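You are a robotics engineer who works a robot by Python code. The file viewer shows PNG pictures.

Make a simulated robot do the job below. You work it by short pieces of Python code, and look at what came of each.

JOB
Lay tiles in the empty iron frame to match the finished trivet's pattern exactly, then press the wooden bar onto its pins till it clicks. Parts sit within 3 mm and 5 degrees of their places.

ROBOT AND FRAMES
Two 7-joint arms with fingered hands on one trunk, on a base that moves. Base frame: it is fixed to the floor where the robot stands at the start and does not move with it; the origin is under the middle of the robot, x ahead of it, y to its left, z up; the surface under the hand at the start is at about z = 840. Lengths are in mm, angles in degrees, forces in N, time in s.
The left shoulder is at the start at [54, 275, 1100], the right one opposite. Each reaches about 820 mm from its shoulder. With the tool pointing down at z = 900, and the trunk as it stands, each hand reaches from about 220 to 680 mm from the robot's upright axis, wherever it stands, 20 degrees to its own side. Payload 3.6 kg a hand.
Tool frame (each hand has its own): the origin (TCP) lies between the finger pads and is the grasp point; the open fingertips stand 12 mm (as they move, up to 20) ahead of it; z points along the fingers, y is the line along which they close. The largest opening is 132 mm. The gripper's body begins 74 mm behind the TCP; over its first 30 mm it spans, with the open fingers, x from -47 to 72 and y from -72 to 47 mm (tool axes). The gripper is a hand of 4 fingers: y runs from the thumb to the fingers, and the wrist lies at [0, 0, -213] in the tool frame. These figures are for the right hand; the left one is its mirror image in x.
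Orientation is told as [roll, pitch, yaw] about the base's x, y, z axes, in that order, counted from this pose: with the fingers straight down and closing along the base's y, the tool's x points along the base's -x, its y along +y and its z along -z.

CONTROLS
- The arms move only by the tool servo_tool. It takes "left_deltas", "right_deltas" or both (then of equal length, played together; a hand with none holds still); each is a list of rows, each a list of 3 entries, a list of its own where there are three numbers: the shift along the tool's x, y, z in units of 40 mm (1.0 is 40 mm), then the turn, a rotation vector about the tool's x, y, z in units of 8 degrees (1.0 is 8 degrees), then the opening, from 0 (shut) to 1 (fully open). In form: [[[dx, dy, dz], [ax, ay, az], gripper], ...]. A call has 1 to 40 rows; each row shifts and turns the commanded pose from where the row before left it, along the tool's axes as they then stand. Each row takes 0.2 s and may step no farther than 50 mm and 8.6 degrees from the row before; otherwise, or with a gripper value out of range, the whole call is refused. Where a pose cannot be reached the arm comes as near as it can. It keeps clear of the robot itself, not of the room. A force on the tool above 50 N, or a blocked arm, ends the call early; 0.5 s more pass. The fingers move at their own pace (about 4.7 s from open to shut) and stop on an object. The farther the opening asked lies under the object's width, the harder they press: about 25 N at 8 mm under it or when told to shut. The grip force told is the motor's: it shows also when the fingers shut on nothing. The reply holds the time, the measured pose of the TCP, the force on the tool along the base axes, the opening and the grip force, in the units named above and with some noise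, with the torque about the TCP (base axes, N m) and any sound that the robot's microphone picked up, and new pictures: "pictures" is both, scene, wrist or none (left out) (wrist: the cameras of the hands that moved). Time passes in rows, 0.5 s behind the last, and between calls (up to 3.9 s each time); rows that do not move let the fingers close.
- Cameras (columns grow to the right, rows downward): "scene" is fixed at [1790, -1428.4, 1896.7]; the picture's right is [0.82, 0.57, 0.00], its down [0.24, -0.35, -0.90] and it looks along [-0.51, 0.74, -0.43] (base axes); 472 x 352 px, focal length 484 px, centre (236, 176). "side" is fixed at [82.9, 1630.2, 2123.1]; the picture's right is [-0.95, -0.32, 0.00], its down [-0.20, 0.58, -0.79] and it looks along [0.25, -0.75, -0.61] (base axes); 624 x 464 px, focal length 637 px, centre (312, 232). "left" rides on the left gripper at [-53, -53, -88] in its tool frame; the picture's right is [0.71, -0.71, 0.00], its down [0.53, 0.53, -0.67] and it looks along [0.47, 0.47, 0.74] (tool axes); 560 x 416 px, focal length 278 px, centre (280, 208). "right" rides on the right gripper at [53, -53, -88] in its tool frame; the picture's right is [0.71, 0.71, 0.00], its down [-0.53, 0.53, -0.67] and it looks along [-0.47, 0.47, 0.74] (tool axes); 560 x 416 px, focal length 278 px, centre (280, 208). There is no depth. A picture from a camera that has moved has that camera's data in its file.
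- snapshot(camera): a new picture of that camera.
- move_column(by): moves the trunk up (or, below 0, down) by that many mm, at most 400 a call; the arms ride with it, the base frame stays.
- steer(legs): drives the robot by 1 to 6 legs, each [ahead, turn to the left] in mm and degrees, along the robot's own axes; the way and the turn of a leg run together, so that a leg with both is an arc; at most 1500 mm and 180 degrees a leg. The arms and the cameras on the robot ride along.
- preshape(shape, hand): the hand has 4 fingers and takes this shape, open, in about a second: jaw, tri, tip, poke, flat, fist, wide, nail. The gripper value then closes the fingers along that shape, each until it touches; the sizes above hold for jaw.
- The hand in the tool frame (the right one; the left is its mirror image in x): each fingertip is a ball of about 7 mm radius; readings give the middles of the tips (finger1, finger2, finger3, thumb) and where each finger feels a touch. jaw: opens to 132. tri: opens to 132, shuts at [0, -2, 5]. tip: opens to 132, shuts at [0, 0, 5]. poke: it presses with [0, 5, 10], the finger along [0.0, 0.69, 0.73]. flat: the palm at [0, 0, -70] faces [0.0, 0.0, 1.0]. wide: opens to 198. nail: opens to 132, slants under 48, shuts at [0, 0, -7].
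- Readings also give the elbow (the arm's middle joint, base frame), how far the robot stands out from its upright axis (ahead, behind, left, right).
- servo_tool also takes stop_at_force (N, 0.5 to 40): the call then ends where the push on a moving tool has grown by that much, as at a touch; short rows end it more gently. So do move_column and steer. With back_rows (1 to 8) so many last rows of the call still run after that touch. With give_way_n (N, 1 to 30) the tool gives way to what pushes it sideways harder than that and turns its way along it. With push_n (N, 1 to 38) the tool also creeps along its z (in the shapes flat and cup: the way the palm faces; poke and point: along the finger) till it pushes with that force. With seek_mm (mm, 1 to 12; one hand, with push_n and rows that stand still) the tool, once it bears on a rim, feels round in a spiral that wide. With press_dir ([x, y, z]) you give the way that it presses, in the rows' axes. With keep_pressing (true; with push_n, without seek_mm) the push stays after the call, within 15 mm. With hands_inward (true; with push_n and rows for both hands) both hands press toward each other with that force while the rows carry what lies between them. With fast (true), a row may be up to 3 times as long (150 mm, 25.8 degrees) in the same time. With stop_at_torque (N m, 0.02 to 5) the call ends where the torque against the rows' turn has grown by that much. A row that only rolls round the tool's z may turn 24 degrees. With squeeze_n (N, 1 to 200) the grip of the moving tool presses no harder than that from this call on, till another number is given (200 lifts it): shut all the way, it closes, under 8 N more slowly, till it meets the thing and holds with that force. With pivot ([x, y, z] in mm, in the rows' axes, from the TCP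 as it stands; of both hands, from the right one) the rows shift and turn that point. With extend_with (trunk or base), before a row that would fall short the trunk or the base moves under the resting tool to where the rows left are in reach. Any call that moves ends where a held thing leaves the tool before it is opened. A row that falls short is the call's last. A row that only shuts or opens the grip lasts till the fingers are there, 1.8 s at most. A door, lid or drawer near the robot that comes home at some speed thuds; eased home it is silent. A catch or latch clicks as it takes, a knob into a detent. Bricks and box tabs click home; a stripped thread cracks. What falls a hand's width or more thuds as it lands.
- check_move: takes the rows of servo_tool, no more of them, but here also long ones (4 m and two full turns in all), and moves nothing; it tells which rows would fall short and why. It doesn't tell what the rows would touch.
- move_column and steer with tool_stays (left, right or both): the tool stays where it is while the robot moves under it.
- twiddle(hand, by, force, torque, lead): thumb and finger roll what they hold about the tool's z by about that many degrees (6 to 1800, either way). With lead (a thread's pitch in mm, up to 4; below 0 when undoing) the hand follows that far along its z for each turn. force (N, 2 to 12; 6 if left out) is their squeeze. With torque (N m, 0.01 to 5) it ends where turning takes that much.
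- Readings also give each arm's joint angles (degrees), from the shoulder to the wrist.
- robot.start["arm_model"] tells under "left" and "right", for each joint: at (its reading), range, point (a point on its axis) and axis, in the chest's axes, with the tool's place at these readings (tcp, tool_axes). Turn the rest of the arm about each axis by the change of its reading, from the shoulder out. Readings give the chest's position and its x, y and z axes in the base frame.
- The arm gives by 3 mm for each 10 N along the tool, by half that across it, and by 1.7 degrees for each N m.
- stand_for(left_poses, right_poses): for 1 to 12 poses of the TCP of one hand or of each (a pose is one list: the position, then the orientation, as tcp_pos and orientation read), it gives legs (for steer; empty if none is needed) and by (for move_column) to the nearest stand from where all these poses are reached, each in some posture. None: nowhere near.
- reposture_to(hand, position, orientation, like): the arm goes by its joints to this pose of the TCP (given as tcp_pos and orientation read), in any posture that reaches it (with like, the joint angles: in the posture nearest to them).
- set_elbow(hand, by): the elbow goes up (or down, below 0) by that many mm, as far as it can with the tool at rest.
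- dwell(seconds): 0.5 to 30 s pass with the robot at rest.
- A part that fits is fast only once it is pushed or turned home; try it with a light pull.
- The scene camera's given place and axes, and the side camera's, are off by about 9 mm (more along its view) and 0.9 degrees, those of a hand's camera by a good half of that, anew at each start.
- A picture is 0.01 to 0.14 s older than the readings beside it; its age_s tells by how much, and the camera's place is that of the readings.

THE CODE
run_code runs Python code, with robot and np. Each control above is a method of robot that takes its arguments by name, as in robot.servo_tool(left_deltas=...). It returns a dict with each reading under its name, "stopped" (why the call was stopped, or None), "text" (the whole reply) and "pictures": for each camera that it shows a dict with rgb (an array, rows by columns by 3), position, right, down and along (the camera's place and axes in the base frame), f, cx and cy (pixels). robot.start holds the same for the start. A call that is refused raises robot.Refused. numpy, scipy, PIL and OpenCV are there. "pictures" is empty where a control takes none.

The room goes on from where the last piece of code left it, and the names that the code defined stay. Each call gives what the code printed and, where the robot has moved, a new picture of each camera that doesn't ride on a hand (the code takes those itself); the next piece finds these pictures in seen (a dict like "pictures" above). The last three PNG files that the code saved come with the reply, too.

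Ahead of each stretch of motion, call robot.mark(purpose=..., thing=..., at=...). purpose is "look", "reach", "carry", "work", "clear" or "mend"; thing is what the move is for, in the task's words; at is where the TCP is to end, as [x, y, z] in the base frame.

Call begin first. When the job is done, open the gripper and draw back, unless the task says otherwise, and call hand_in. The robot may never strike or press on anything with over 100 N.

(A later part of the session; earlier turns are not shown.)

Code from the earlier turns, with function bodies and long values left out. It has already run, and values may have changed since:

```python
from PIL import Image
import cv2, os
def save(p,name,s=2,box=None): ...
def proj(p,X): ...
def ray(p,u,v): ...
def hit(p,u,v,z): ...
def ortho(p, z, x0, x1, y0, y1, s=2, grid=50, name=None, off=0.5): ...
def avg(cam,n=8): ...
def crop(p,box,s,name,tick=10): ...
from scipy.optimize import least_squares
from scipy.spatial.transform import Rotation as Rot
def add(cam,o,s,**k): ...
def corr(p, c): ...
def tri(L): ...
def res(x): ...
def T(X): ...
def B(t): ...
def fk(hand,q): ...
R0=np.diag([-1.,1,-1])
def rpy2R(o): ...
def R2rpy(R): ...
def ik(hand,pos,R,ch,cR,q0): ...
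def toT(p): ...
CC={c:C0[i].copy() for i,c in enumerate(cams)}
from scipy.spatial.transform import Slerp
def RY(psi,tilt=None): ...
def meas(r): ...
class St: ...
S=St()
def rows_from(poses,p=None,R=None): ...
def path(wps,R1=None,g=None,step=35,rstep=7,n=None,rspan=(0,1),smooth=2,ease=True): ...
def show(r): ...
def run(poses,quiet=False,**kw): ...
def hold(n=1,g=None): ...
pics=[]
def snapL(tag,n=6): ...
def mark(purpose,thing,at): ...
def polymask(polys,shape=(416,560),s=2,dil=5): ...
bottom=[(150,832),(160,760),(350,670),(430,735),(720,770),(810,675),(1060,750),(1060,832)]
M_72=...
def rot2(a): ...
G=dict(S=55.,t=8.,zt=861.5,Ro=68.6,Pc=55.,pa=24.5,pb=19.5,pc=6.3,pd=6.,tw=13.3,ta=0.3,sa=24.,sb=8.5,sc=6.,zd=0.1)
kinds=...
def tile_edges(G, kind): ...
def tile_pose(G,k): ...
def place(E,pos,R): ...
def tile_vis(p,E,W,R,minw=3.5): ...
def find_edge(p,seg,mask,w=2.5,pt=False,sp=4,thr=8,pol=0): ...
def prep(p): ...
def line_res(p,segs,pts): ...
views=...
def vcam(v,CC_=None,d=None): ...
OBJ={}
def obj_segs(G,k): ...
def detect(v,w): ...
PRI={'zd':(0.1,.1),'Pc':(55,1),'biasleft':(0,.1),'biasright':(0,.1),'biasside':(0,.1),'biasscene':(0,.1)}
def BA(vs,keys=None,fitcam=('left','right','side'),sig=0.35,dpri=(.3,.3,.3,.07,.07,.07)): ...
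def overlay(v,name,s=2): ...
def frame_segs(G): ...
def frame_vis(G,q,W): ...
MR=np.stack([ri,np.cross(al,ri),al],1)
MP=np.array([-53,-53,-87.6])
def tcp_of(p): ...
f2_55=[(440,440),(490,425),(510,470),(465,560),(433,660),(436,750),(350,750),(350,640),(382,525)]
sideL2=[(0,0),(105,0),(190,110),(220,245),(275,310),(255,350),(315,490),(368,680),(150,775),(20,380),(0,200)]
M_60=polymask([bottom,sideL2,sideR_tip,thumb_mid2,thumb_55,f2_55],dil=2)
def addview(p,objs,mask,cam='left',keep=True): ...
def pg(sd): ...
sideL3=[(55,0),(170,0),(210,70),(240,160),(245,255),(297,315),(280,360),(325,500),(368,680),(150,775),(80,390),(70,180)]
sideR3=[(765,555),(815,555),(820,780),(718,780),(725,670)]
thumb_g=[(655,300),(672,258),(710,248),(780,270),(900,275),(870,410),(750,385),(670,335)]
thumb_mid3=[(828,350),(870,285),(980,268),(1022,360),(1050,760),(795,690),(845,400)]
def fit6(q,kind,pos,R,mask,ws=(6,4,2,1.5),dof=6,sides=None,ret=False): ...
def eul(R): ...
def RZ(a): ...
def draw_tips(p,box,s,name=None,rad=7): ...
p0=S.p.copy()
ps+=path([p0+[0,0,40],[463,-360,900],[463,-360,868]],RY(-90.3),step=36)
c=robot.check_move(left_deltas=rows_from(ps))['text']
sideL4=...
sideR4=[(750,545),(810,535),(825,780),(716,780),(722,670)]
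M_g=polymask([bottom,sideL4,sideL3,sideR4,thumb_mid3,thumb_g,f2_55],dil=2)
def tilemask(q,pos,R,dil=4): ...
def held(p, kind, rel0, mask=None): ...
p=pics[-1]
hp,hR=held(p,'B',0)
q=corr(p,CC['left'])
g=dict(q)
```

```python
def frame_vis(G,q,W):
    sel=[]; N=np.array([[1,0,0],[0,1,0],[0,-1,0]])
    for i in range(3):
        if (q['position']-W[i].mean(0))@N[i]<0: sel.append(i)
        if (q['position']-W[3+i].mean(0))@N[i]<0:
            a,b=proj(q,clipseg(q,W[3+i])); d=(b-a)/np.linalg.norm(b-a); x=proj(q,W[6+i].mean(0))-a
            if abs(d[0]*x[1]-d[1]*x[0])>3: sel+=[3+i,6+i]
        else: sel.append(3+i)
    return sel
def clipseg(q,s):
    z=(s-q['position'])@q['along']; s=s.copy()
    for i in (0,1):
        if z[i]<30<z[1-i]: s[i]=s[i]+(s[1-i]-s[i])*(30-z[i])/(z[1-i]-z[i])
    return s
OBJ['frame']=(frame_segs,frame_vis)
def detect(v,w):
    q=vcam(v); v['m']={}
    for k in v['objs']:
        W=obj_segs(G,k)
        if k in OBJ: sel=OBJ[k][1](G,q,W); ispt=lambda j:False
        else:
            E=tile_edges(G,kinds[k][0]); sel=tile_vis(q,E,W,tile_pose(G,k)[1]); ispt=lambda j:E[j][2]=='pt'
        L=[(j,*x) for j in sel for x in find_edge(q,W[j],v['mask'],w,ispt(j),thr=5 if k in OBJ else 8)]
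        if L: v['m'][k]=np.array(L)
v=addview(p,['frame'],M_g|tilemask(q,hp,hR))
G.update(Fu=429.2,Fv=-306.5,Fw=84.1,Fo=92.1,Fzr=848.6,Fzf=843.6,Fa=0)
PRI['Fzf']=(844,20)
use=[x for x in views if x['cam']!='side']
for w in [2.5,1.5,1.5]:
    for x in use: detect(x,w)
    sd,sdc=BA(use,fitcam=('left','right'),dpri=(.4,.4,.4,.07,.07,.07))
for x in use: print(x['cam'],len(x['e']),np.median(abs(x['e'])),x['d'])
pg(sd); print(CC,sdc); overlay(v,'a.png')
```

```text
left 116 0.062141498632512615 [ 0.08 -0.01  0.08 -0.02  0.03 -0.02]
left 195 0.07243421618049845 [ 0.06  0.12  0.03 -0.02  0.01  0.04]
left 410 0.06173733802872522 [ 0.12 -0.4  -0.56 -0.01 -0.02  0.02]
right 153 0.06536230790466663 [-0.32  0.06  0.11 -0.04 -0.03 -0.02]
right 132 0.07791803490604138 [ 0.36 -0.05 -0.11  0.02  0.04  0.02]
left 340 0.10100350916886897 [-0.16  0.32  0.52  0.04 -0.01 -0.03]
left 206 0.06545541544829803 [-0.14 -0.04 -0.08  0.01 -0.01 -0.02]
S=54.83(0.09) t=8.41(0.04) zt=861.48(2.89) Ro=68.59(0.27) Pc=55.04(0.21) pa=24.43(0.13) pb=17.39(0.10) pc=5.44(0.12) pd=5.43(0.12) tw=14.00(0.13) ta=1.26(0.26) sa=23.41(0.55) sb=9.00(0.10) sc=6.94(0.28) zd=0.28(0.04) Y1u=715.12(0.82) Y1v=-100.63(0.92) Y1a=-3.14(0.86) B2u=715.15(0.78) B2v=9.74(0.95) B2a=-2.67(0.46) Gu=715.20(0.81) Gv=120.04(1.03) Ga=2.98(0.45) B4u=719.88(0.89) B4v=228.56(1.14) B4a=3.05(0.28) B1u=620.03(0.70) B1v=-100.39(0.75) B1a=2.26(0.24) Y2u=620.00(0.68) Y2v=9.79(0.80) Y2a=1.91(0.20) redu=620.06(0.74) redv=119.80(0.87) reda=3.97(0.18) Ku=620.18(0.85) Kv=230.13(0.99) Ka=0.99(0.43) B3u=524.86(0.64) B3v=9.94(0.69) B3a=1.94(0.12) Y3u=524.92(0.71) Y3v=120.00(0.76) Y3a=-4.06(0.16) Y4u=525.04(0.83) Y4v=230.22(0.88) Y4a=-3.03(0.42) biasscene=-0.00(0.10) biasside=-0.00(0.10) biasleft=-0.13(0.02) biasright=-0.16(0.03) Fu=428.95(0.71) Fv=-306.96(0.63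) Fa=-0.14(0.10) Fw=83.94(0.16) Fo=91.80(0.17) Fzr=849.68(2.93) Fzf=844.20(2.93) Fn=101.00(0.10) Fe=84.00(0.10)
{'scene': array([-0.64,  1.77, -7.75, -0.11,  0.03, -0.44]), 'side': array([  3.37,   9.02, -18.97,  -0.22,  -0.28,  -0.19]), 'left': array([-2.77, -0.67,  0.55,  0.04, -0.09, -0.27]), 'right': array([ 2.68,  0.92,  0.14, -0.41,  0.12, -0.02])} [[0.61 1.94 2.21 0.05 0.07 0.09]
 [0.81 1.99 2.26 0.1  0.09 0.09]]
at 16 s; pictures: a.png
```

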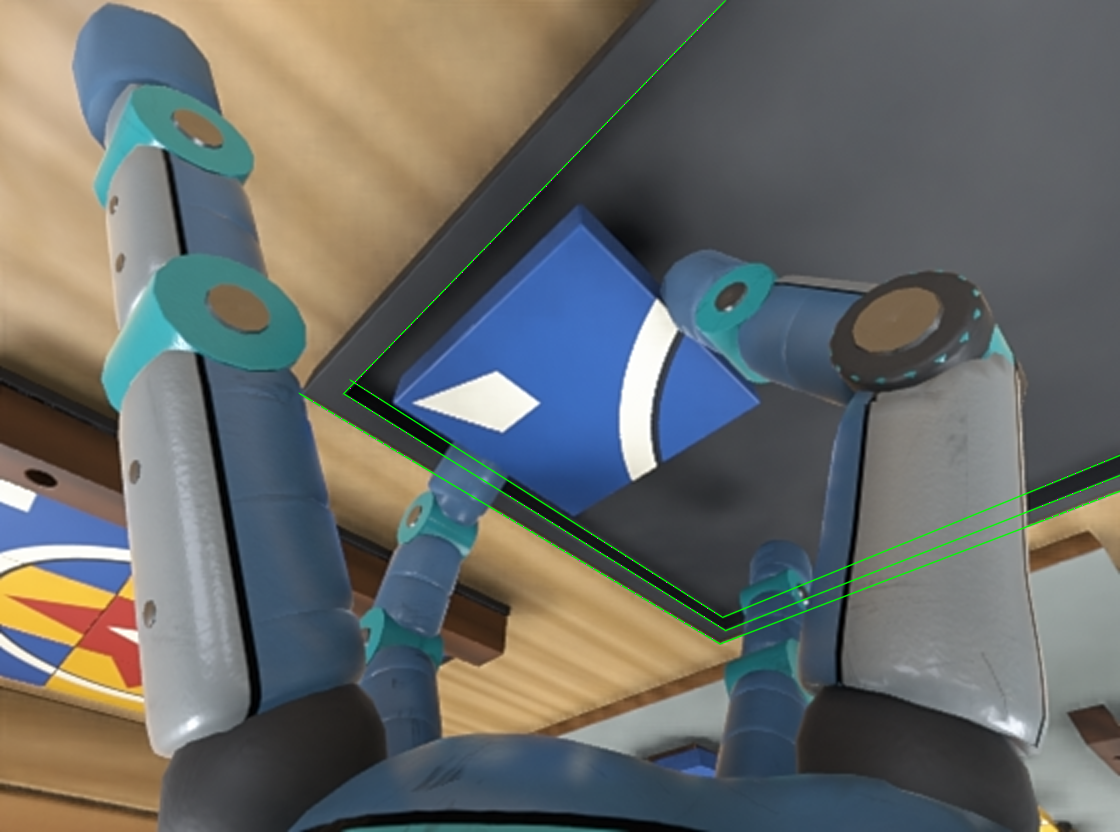

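```python
def F2T(a,b,z=0): x=rot2(G['Fa'])@[a,b]; return np.array([G['Fu']+x[0],G['Fv']+x[1],z])
def T2F(p): return np.r_[rot2(-G['Fa'])@(np.asarray(p)[:2]-[G['Fu'],G['Fv']]),p[2]-G['Fzf']]
def remap_pose(q0,q1,pos,R):
    A=np.stack([q0['right'],q0['down'],q0['along']],1);Bm=np.stack([q1['right'],q1['down'],q1['along']],1);M=Bm@A.T
    return q1['position']+M@(pos-q0['position']),M@R
hp,hR=held(p,'B',0); hp,hR=remap_pose(corr(p,CC['left']),vcam(v),hp,hR); print(T2F(hp),eul(hR))
d=F2T(34,-55.8)-hp; d[2]=0; print(d)
tz=tcp_of(p)[0][2]; p1=S.p+d
ps=[(p1+[0,0,-4],S.R,S.g),(p1+[0,0,-7],S.R,S.g),(p1+[0,0,-10],S.R,S.g)]+[(p1+[0,0,-z],S.R,S.g) for z in (11.5,12.5,13.3,14.1,14.9)]
r=run(ps,stop_at_force=2.5)
p=snapL('downB3'); save(p,'l.png'); print(tcp_of(p)[0],R2rpy(tcp_of(p)[1]))
def locframe(p,mask,ws=(3,2,1.5)):
    v=addview(p,['frame'],mask,keep=False)
    for w in ws:
        detect(v,w); BA([v],keys=[],fitcam=(),dpri=(.6,.6,.6,.07,.07,.07))
    print('frame fit',len(v['e']),round(np.median(abs(v['e'])),3),'shift',vcam(v)['position']-corr(p,CC['left'])['position'],v['d'][3:])
    return v
hp,hR=held(p,'B',0); q=corr(p,CC['left']); v=locframe(p,M_g|tilemask(q,hp,hR)); hp,hR=remap_pose(q,vcam(v),hp,hR); print(T2F(hp),eul(hR))
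```

```text
held: pos [ 463.29 -358.93  866.72] eul [ -0.01  -0.77 -89.98] in tool [1.   0.22 2.29] (212, np.float64(0.11237044396173346))
[ 34.51 -52.06  22.55] [ -0.    -0.78 -89.97]
[-0.52 -3.74  0.  ]
t 17.7 tcp [ 463.78 -363.67  859.5 ] rpy [  0.2  -0.2 -90.1] | cmd [ 462.48 -363.74  853.1 ] [  0.    0.  -90.3] F [-0.26 -0.1   0.1 ] gap 53.0 grip 10.3 stop stopped in row 5 (left hand): the force on the tool changed by as much as was asked; the commanded pose now lies on the row's line, as far along as the tool got
   tips [0.2, 30.8, 4.0] [-0.1, -31.9, 4.8] q [80.6, 16.8, -73.2, 46.4, -97.6, 82.1, -87.5] {'left_touch': [None, [-0.3, 27.4, 4.1], None, [0.0, -28.2, 5.4]], "left joints allow a turn about the tool's z of": [80.0, -260.0], 'stopped in row 5 (left hand)': "the force on the tool changed by as much as was asked; the commanded pose now lies on the row's line, as far along as the tool got"}
[ 463.95 -363.69  858.62] [  0.36  -0.13 -90.14]
held: pos [ 464.22 -362.26  856.27] eul [ -0.07  -6.26 -89.98] in tool [1.44 0.24 2.35] (208, np.float64(0.07533518854271987))
frame fit 191 0.089 shift [-0.18 -0.56 -0.03] [ 0.08 -0.03 -0.02]
[ 35.19 -55.91  11.94] [ -0.09  -6.34 -89.98]
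at 18 s; pictures: scene, side, l.png
```

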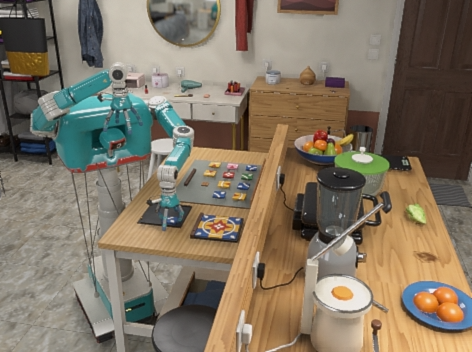

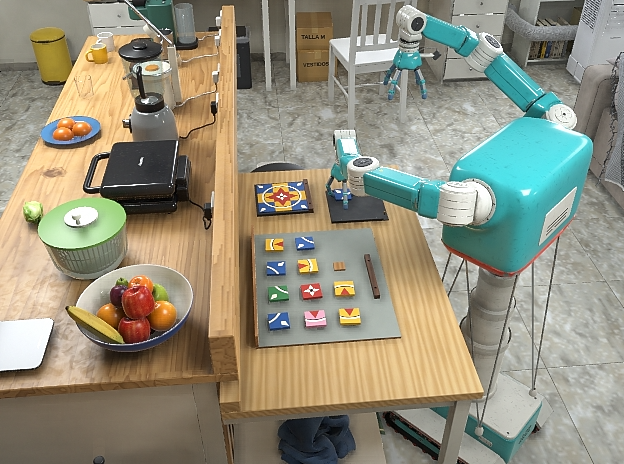

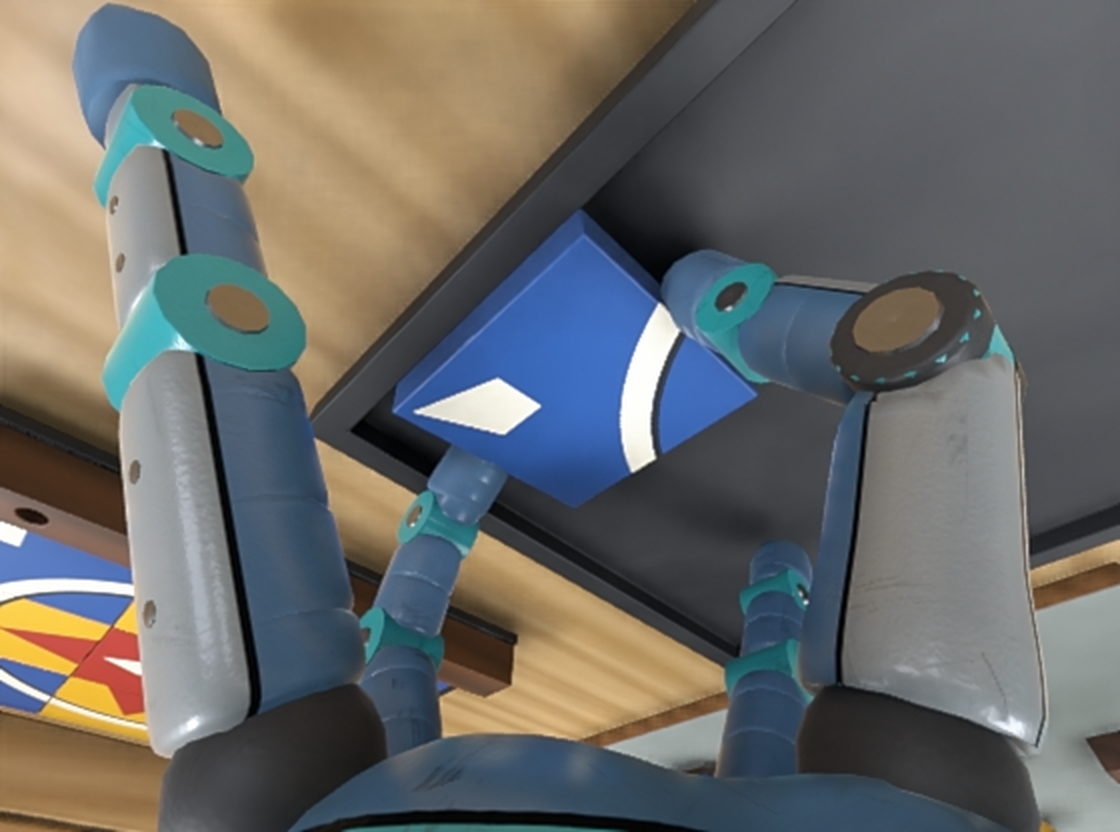

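```python
S.p[2]=858.0
p1=S.p+[0,1.6,0]
ps=[(p1,S.R,S.g)]+[(p1+[0,0,-z],S.R,S.g) for z in (1,2,2.7,3.4,4.0)]
r=run(ps,stop_at_force=4)
p=snapL('downB3b'); save(p,'l.png'); print(tcp_of(p)[0],R2rpy(tcp_of(p)[1]))
hp,hR=held(p,'B',0); q=corr(p,CC['left']); v=locframe(p,M_g|tilemask(q,hp,hR)); hp,hR=remap_pose(q,vcam(v),hp,hR); print(T2F(hp),eul(hR))
```

```text
t 19.2 tcp [ 462.95 -360.89  858.4 ] rpy [  0.2  -0.2 -90.1] | cmd [ 462.48 -362.14  854.  ] [  0.    0.  -90.3] F [ 0.73 -0.33  0.8 ] gap 53.0 grip 10.3 stop stopped in row 5 (left hand): the force on the tool changed by as much as was asked; the commanded pose now lies on the row's line, as far along as the tool got
   tips [0.2, 30.8, 4.0] [-0.1, -31.9, 4.8] q [80.4, 17.3, -73.3, 47.2, -97.7, 82.1, -87.1] {'left_touch': [None, [-0.2, 26.7, 3.6], None, [0.9, -27.8, 6.0]], "left joints allow a turn about the tool's z of": [80.0, -260.0], 'stopped in row 5 (left hand)': "the force on the tool changed by as much as was asked; the commanded pose now lies on the row's line, as far along as the tool got"}
[ 463.15 -361.98  859.63] [  0.34  -0.09 -90.16]
held: pos [ 463.3  -361.    857.36] eul [ -0.    -0.94 -89.99] in tool [0.99 0.13 2.28] (215, np.float64(0.11841514011039261))
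frame fit 193 0.08 shift [ 0.49 -0.55 -1.33] [ 0.07 -0.06 -0.09]
[ 34.99 -54.66  11.74] [  0.02  -1.06 -89.96]
at 19 s; pictures: scene, side, l.png
```

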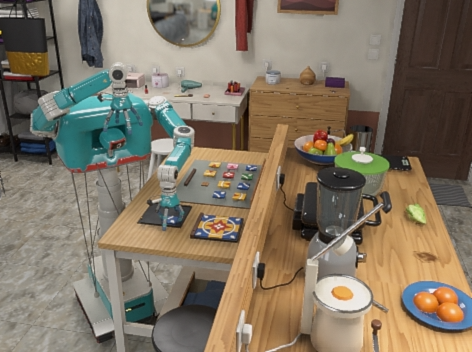

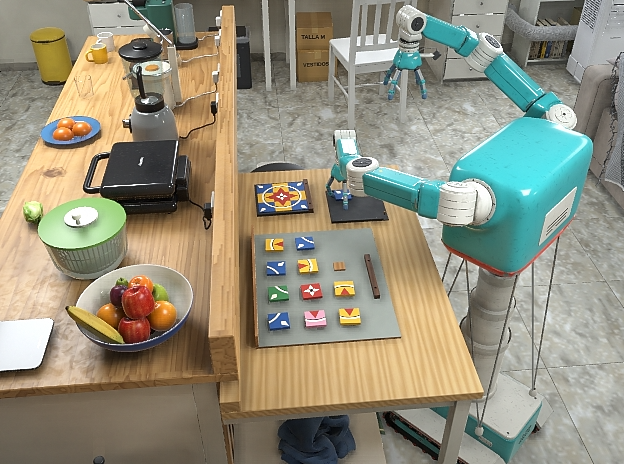

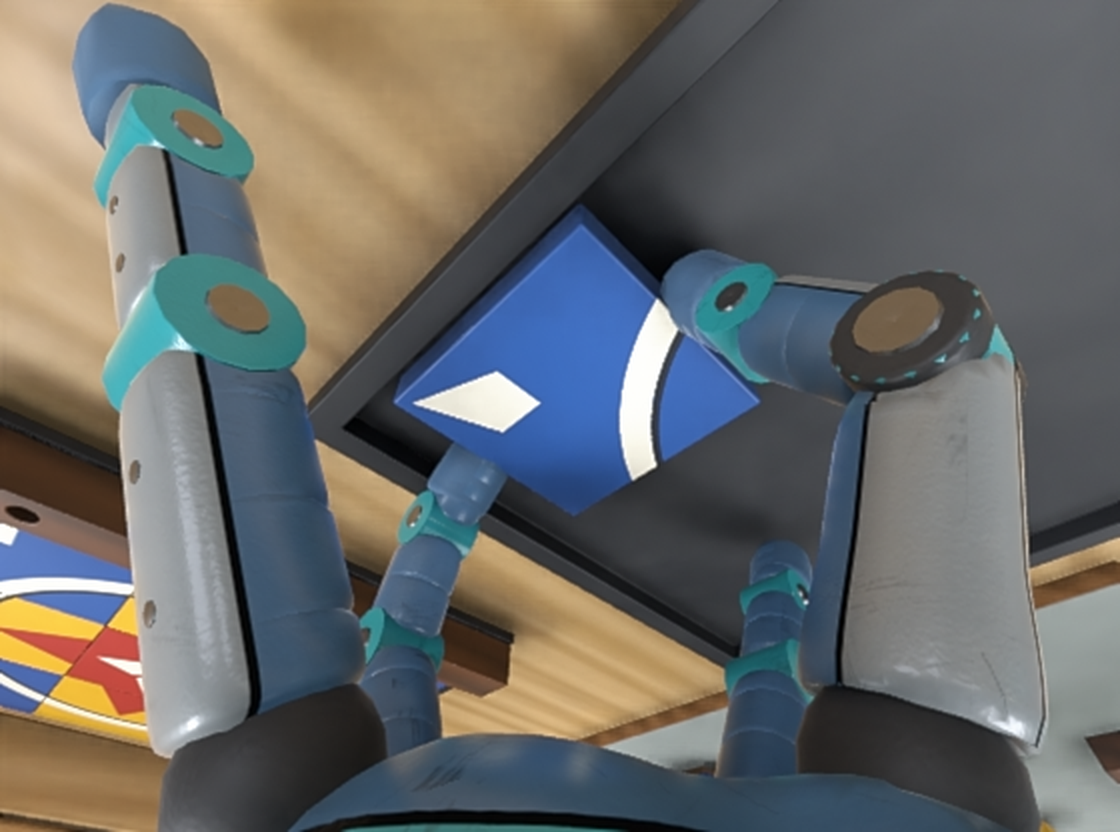

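```python
def tcp_v(v):
    a,R=tcp_of(v['p']); return remap_pose(corr(v['p'],CC['left']),vcam(v),a,R)
a,R=tcp_v(v); print('tcp by vision',a)
S.p[2]=a[2]-0.5
p1=S.p+[0,-1.2,-1.4]
r=run([(p1,S.R,S.g),(p1,S.R,S.g),(p1,S.R,64.)]); print(r['left_fingertips'])
p=snapL('relB3'); save(p,'l.png'); print(tcp_of(p)[0],R2rpy(tcp_of(p)[1]))
M_all=M_g|M_60|M_72
placed={}
def pmask(q,skip=None):
    m=np.zeros((416,560),bool)
    for k,(pos,R) in placed.items():
        if k!=skip: m|=tilemask(q,pos,R)
    return m
def lying(p,k,pos,R,mask=None,ws=(6,4,2,1.5)):
    mask=M_all if mask is None else mask
    q=corr(prep(p),CC['left']); v=locframe(p,mask|pmask(q,k)|tilemask(q,pos,R,7))
    o=fit6(vcam(v),kinds[k][0],pos,R,mask,ws=ws); print(k,'F',T2F(o[0]),'eul',eul(o[1]),o[2:],'tcpF',T2F(tcp_v(v)[0]))
    return v,o[0],o[1]
v,tp,tR=lying(p,'B3',F2T(35,-55.8,G['Fzf']+8.4),RZ(-90))
```

```text
tcp by vision [ 463.66 -362.69  858.21]
t 21.1 tcp [ 463.37 -363.6   859.6 ] rpy [  0.2  -0.2 -90.1] | cmd [ 462.48 -363.34  856.31] [  0.    0.  -90.3] F [1.64 0.47 4.  ] gap 63.4 grip 0.1 stop None
   tips [0.5, 37.1, 4.2] [-1.0, -38.8, 4.1] q [80.6, 16.7, -73.2, 46.1, -97.6, 82.0, -87.6] {'left_mean force': [-0.08, 0.21, 3.1], 'left_touch': [None, [0.0, 37.2, 11.6], None, [0.8, -41.0, 12.1]], 'right_mean force': [0.05, -0.06, 0.13], "left joints allow a turn about the tool's z of": [80.0, -260.0]}
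[[-83.8, -0.1, 0.9], [0.5, 37.1, 4.2], [83.0, 0.7, 1.2], [-1.0, -38.8, 4.1]]
[ 464.04 -363.71  858.93] [  0.38  -0.13 -90.11]
frame fit 174 0.089 shift [-0.4  -0.69 -0.68] [ 0.09 -0.03 -0.05]
B3 F [ 35.6  -55.9    8.75] eul [  0.12   0.08 -90.14] (165, np.float64(0.05737694433221269)) tcpF [ 34.79 -57.49  13.94]
at 21 s; pictures: scene, side, l.png
```

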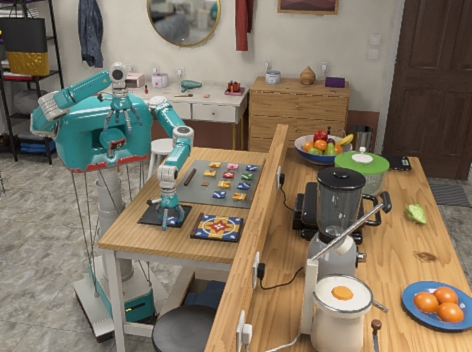

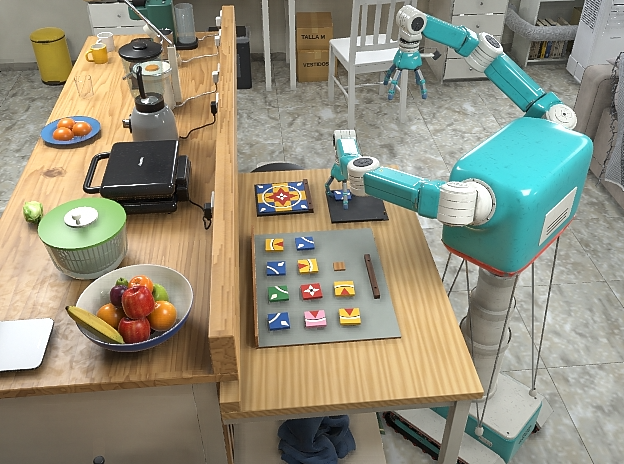

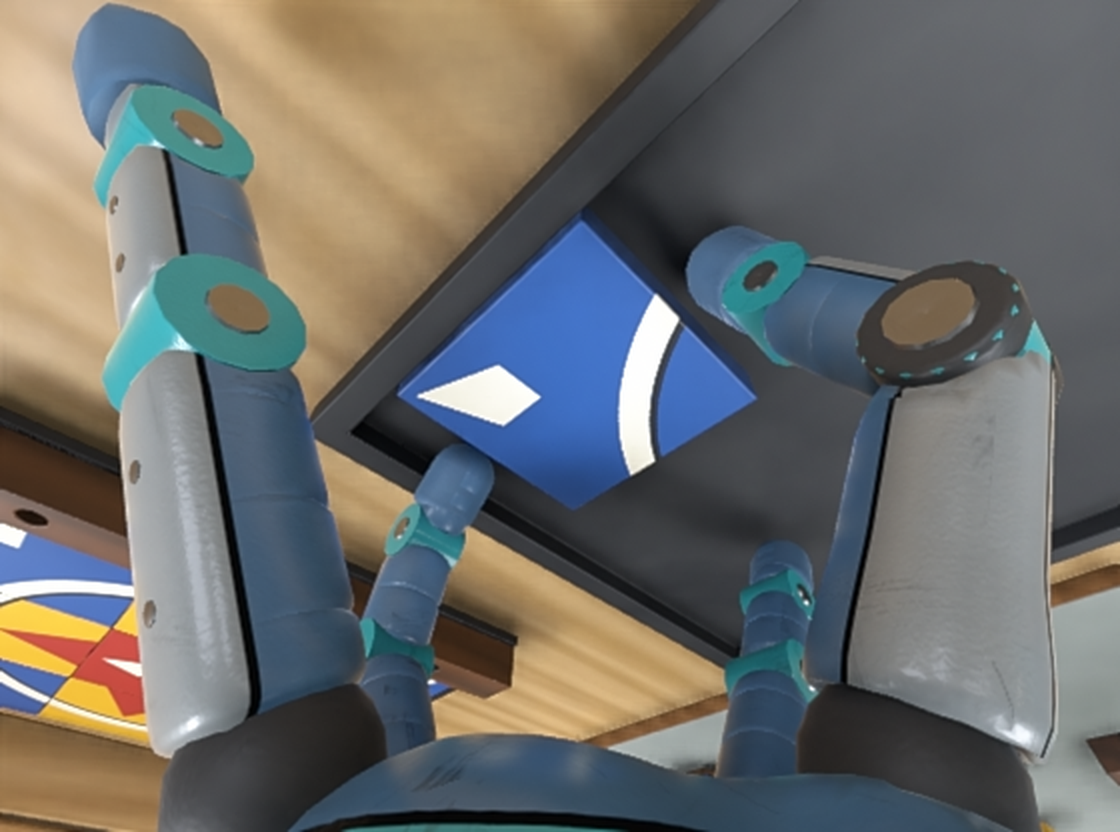

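```python
dz=2.3
for c in ('left','right'): CC[c]=CC[c]+np.r_[0,.668*dz,-.744*dz,0,0,0]
for k in ('zt','Fzr','Fzf'): G[k]+=dz
PRI['Fzf']=(G['Fzf'],.3)
v,tp,tR=lying(p,'B3',F2T(35,-55.8,G['Fzf']+8.4),RZ(-90))
S.off=tcp_v(v)[0]-S.p; S.off[2]=0.8; print('off',S.off)
def push(tp,tgt,fing=-1,tilt=10,over=0.5,h=7.9,fstop=3.,speed=4.5,rho=7.):
    # slide the tile from tp to tgt with thumb (-1) or finger2 (+1); the other tip is lifted by tipping the hand
    tip=np.array([0,fing*(S.g/2+7),5.]); R0_=S.R.copy()
    d=-fing*R0_[:,1]; d[2]=0; d/=np.linalg.norm(d)
    psi=R2rpy(R0_)[2]; R1=RY(psi,np.cross(d,[0,0,1.])*tilt)
    c0=S.p+R0_@tip
    ca=tp-d*(G['S']/2+rho)-S.off; cb=tgt-d*(G['S']/2+rho-over)-S.off; ca[2]=cb[2]=G['Fzf']+h-S.off[2]
    sl=Slerp([0,1],Rot.from_matrix([R0_,R1])); ps=[]
    for t in (.5,1):
        c=c0+(ca-c0)*t*.8; c[2]=ca[2]; R=sl(t).as_matrix(); ps.append((c-R@tip,R,S.g))
    L=np.linalg.norm(cb-ca); n=max(1,int(np.ceil((L-4)/speed)))
    for s in list(np.linspace(0,L-4,n+1)[1:])+[L-2,L-.8,L]: ps.append((ca+(cb-ca)*s/L-R1@tip,R1,S.g))
    r=run(ps,stop_at_force=fstop)
    if r['stopped']: S.p=meas(r)[0]-np.array([0.5,0,.8])
    return r
mark('work','blue corner tile',F2T(62,-56,866))
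r=push(tp,F2T(56.5,-56.3)); print(r['left_fingertips'])
p=snapL('pushB3'); save(p,'l.png')
v,tp,tR=lying(p,'B3',F2T(56,-56,G['Fzf']+8.4),RZ(-90))
```

```text
frame fit 174 0.09 shift [-0.39 -0.7  -0.68] [ 0.09 -0.03 -0.05]
B3 F [ 35.59 -55.9    8.76] eul [  0.12   0.08 -90.14] (165, np.float64(0.05708798144031196)) tcpF [ 34.8  -57.51  11.64]
off [ 1.13 -1.21  0.8 ]
t 23.3 tcp [ 488.86 -361.79  866.3 ] rpy [ 10.1   0.  -90.2] | cmd [ 487.81 -362.21  865.29] [ 10.    0.  -90.3] F [-0.7  -0.34  0.6 ] gap 64.3 grip 0.0 stop None
   tips [-0.3, 38.2, 5.3] [0.3, -39.4, 5.0] q [82.5, 18.0, -77.7, 49.9, -103.3, 81.7, -83.1] {'left_touch': [None, None, None, [-0.7, -34.6, 5.9]], "left joints allow a turn about the tool's z of": [90.0, -260.0]}
[[-93.7, 0.0, -8.0], [-0.3, 38.2, 5.3], [94.4, -0.6, -7.4], [0.3, -39.4, 5.0]]
frame fit 92 0.064 shift [-0.27 -0.68  0.03] [ 0.04 -0.01 -0.05]
B3 F [ 56.1  -55.99   8.82] eul [ -0.05  -0.03 -90.2 ] (187, np.float64(0.0926210533125123)) tcpF [ 60.15 -55.59  18.93]
at 23 s; pictures: scene, side, l.png
```

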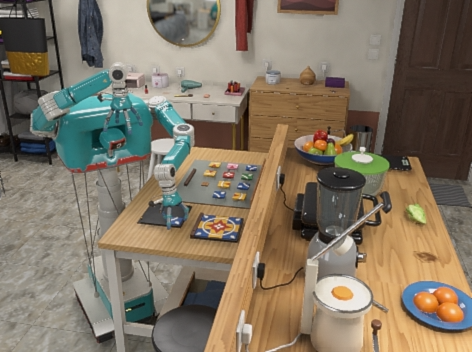

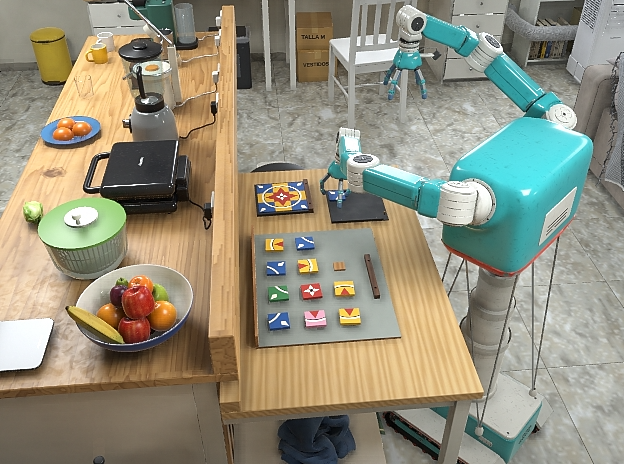

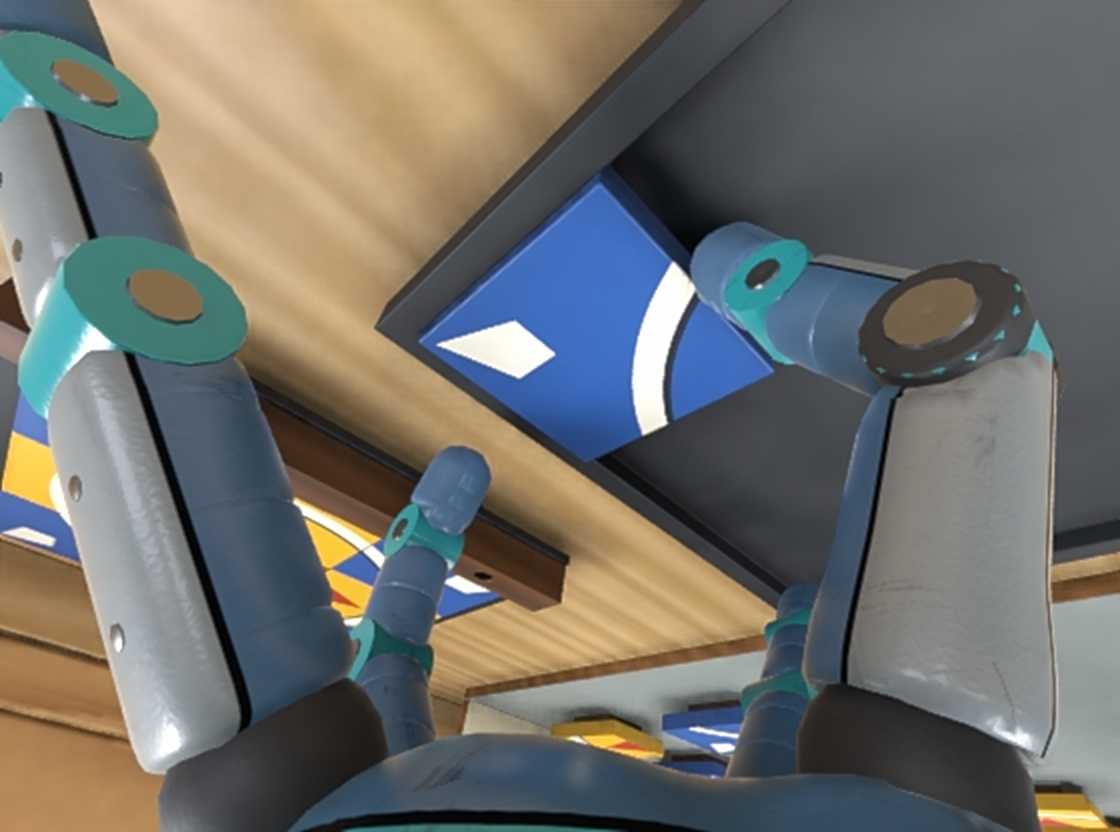

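```python
placed['B3']=(tp,tR)
camT=corr(dict(position=MP.copy(),right=MR[:,0],down=MR[:,1],along=MR[:,2],f=278.1,cx=280.,cy=208.,rgb=p['rgb']),CC['left'])
def onx(u,v,x): d=ray(camT,u/2,v/2); return camT['position']+d*(x-camT['position'][0])/d[0]
print('thumb distal',onx(763,273,-7.5),'mid',onx(932,313,-9),'f2 distal',onx(401,527,-7.5),'f2 mid',onx(355,648,-9))
# view of the plane x=-7 in tool frame
def planeview(cam,x,name,s=6):
    ys=np.arange(-90,90,1/s); zs=np.arange(-70,20,1/s); Yg,Zg=np.meshgrid(ys,zs)
    uv=(proj(cam,np.stack([np.full_like(Yg,x),Yg,Zg],-1))-.5).astype(np.float32)
    im=cv2.remap(cam['rgb'].astype(np.uint8),uv[...,0],uv[...,1],cv2.INTER_CUBIC)
    for y in range(-80,90,10): im[::3,int((y+90)*s)]=(0,255,255); cv2.putText(im,str(y),(int((y+90)*s),12),0,.4,(255,0,255),1)
    for z in range(-60,20,10): im[int((z+70)*s),::3]=(0,255,255); cv2.putText(im,str(z),(2,int((z+70)*s)),0,.4,(255,0,255),1)
    Image.fromarray(im).save(name)
planeview(camT,-7.5,'a.png')
q=vcam(views[3]); q4=vcam(views[4]); q1=vcam(views[1])
print('base R',hit(q,230+20/6,90+857/6,846),hit(q4,703/2,476/2,846),'base L',hit(q1,284/2,450/2,846))
for z in (880,886,892): print(z,hit(q,230+5/6,90+945/6,z),hit(q4,707/2,499/2,z),hit(q1,274/2,472/2,z))
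q2=vcam(views[2]); print('base near L',hit(q2,586/2,730/2,846),hit(q2,450/2,672/2,846))
crop(pics[0],(0,260,320,380),4,'b.png');crop(p,(200,300,400,400),6,'c.png');
```

```text
thumb distal [ -7.5  -44.73 -15.3 ] mid [ -9.   -56.48 -41.52] f2 distal [ -7.5   47.81 -11.62] f2 mid [ -9.    50.44 -39.47]
base R [ 781.57 -174.71  846.  ] [ 780.69 -172.85  846.  ] base L [779.57 305.08 846.  ]
880 [ 791.27 -173.43  880.  ] [ 787.52 -173.36  880.  ] [779.12 306.81 880.  ]
886 [ 783.92 -174.49  886.  ] [ 780.05 -175.49  886.  ] [774.21 300.44 886.  ]
892 [ 776.57 -175.55  892.  ] [ 772.58 -177.62  892.  ] [769.29 294.07 892.  ]
base near L [783.68 309.2  846.  ] [779.19 170.24 846.  ]
at 23 s; pictures: a.png, b.png, c.png
```

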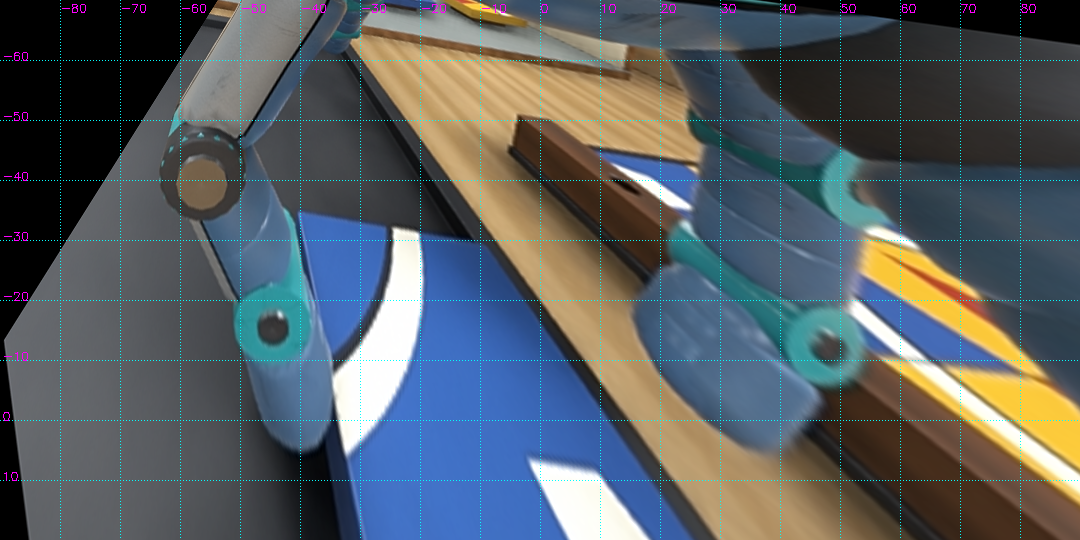

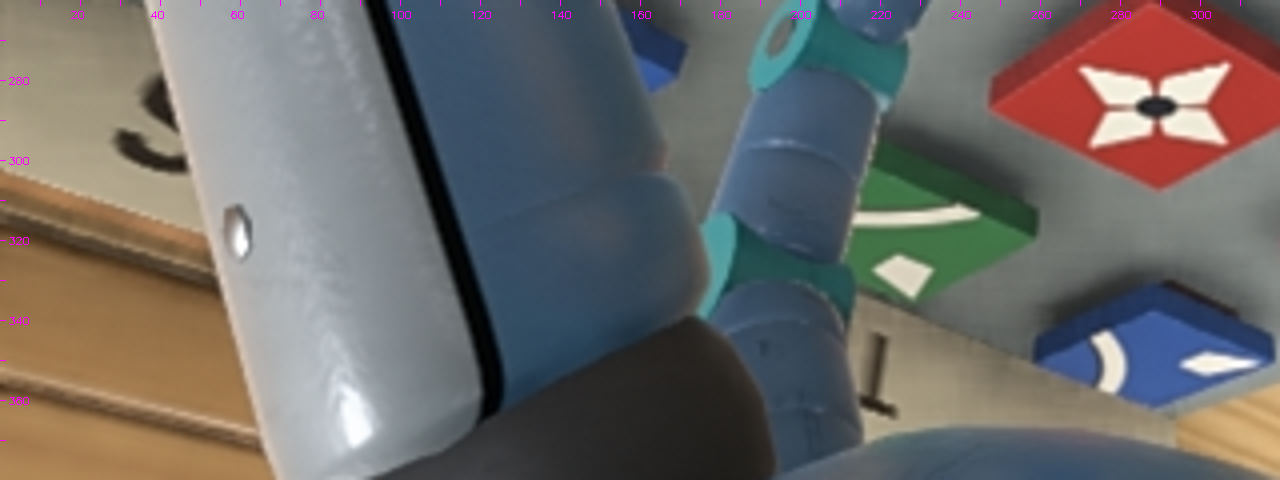

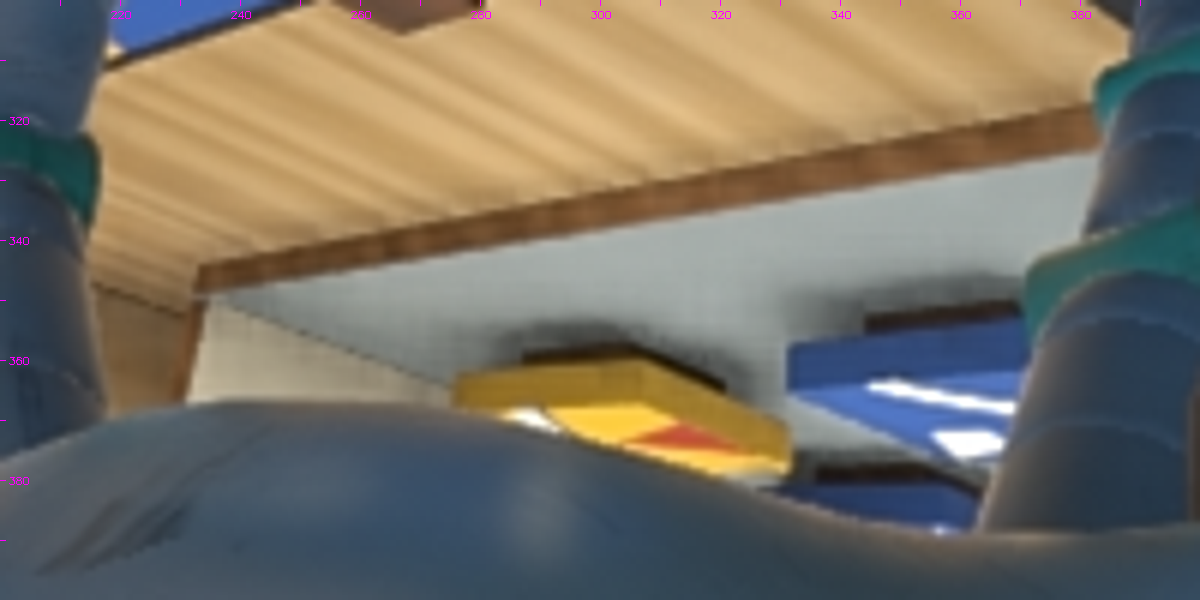

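```python
def reach_tile(k,thing,psi0=-90,lean=0,back=(-3,0),zup=900,zh=884,g=66,via=None):
    tp,_=tile_pose(G,k); R=RY(psi0+G[k+'a'],RZ(G[k+'a']+psi0+90)@np.array([lean,0,0.]))
    mark('reach',thing,tp+[0,0,2])
    e=np.array([tp[0]-1,tp[1]+.3,zh]); a=S.p+[back[0],back[1],0]; a[2]=zup
    ps=path([a]+([via] if via is not None else [])+[[e[0],e[1],zup+8],e],R,g=g,step=42,rspan=(.06,.95))
    c=robot.check_move(left_deltas=rows_from(ps))['text']
    if 'every row' not in c: print(c); return None
    r=run(ps); return look_tile(k)
def look_tile(k):
    p=snapL('above'+k); save(p,'l.png'); q=corr(prep(p),CC['left'])
    o=fit6(q,kinds[k][0],*tile_pose(G,k),M_all); a,R=tcp_of(p)
    ang=eul(o[1]@RZ(-kinds[k][1])); print(k,o[0],ang,o[2:],'tcp',a,R2rpy(R),'tile-tcp',o[0]-a)
    S.rel=o[0]-a; S.dyaw=(ang[2]-R2rpy(R)[2]+45)%90-45; print('dyaw',S.dyaw)
    return o
o=reach_tile('Y1','yellow edge tile',lean=4.5)
```

```text
t 26.5 tcp [714.68 -99.84 885.4 ] rpy [  0.4   4.4 -93.3] | cmd [ 714.12 -100.33  884.  ] [  0.     4.5  -93.14] F [-1.   -0.76 -0.5 ] gap 65.8 grip 0.1 stop None
   tips [0.1, 38.9, 5.4] [0.3, -39.4, 5.0] q [70.2, 60.0, -72.7, 62.5, -90.8, 83.6, -118.6] {"left joints allow a turn about the tool's z of": [50.0, -290.0]}
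Y1 [ 714.18 -100.57  863.24] [ 0.02  0.23 -3.03] (195, np.float64(0.06340538416820668)) tcp [ 714.44 -100.52  883.95] [  0.34   4.51 -93.27] tile-tcp [ -0.26  -0.05 -20.71]
dyaw 0.2397461849381557
at 26 s; pictures: scene, side, l.png
```

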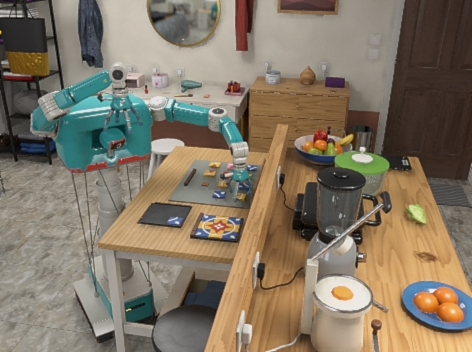

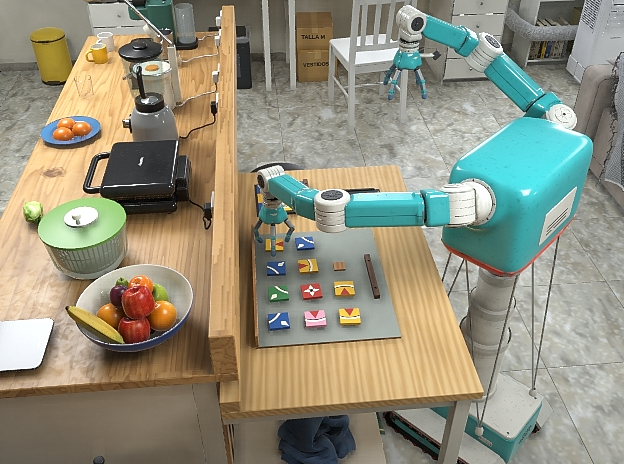

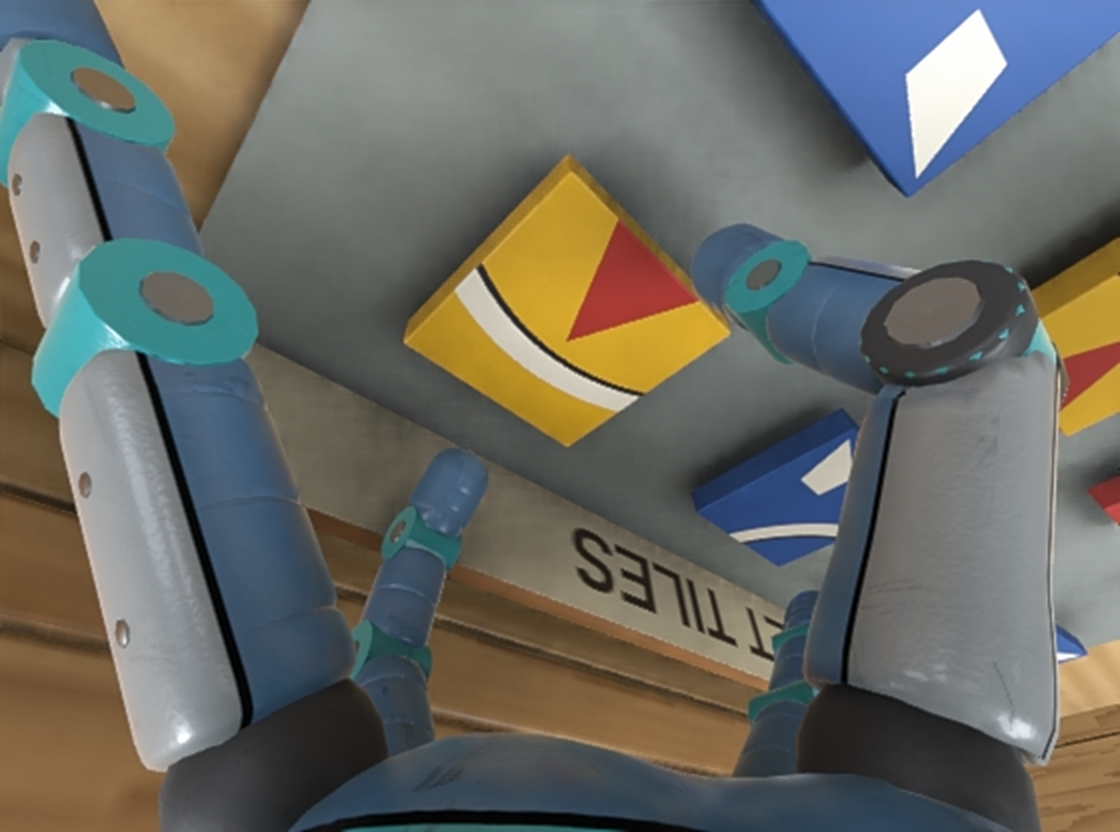

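```python
def grasp(k,ztop=1.8,g=51.5):
    tgt=S.p+S.rel+[0,0,ztop]; tgt[:2]-=S.R[:2,2]*5
    R=RZ(S.dyaw)@S.R; ps=[(tgt+[0,0,z],R,S.g) for z in (11,4,0,0)]
    r=run(ps+[(tgt,R,g)]*2,squeeze_n=10); print(r['left_fingertips'])
    p=snapL('grip'+k); save(p,'l.png')
    S.rel0=kinds[k][1]-90*np.round(R2rpy(S.R)[2]/90)
    return held(p,kinds[k][0],S.rel0,M_all)
o=grasp('Y1')
```

```text
t 28.7 tcp [ 714.28 -100.97  867.9 ] rpy [  0.3   4.4 -92.8] | cmd [ 713.84 -100.77  865.09] [ -0.    4.5 -92.9] F [ 0.17  0.14 -0.9 ] gap 52.2 grip 4.3 stop None
   tips [0.3, 32.4, 5.5] [-0.5, -32.4, 4.8] q [68.8, 58.6, -73.1, 60.9, -91.3, 82.0, -118.6] {'left_mean force': [0.0, 0.03, 0.06], 'left_touch': [None, [0.3, 27.5, 4.5], None, [-0.1, -28.7, 5.1]], 'right_mean force': [0.01, -0.41, 0.05], "left joints allow a turn about the tool's z of": [50.0, -290.0]}
[[-83.0, 0.5, 0.5], [0.3, 32.4, 5.5], [85.9, -0.1, -1.5], [-0.5, -32.4, 4.8]]
held: pos [ 715.53 -101.16  864.21] eul [-0.08 -0.15 -3.04] in tool [0.48 0.49 2.48] (219, np.float64(0.07115918977786545))
at 29 s; pictures: scene, side, l.png
```

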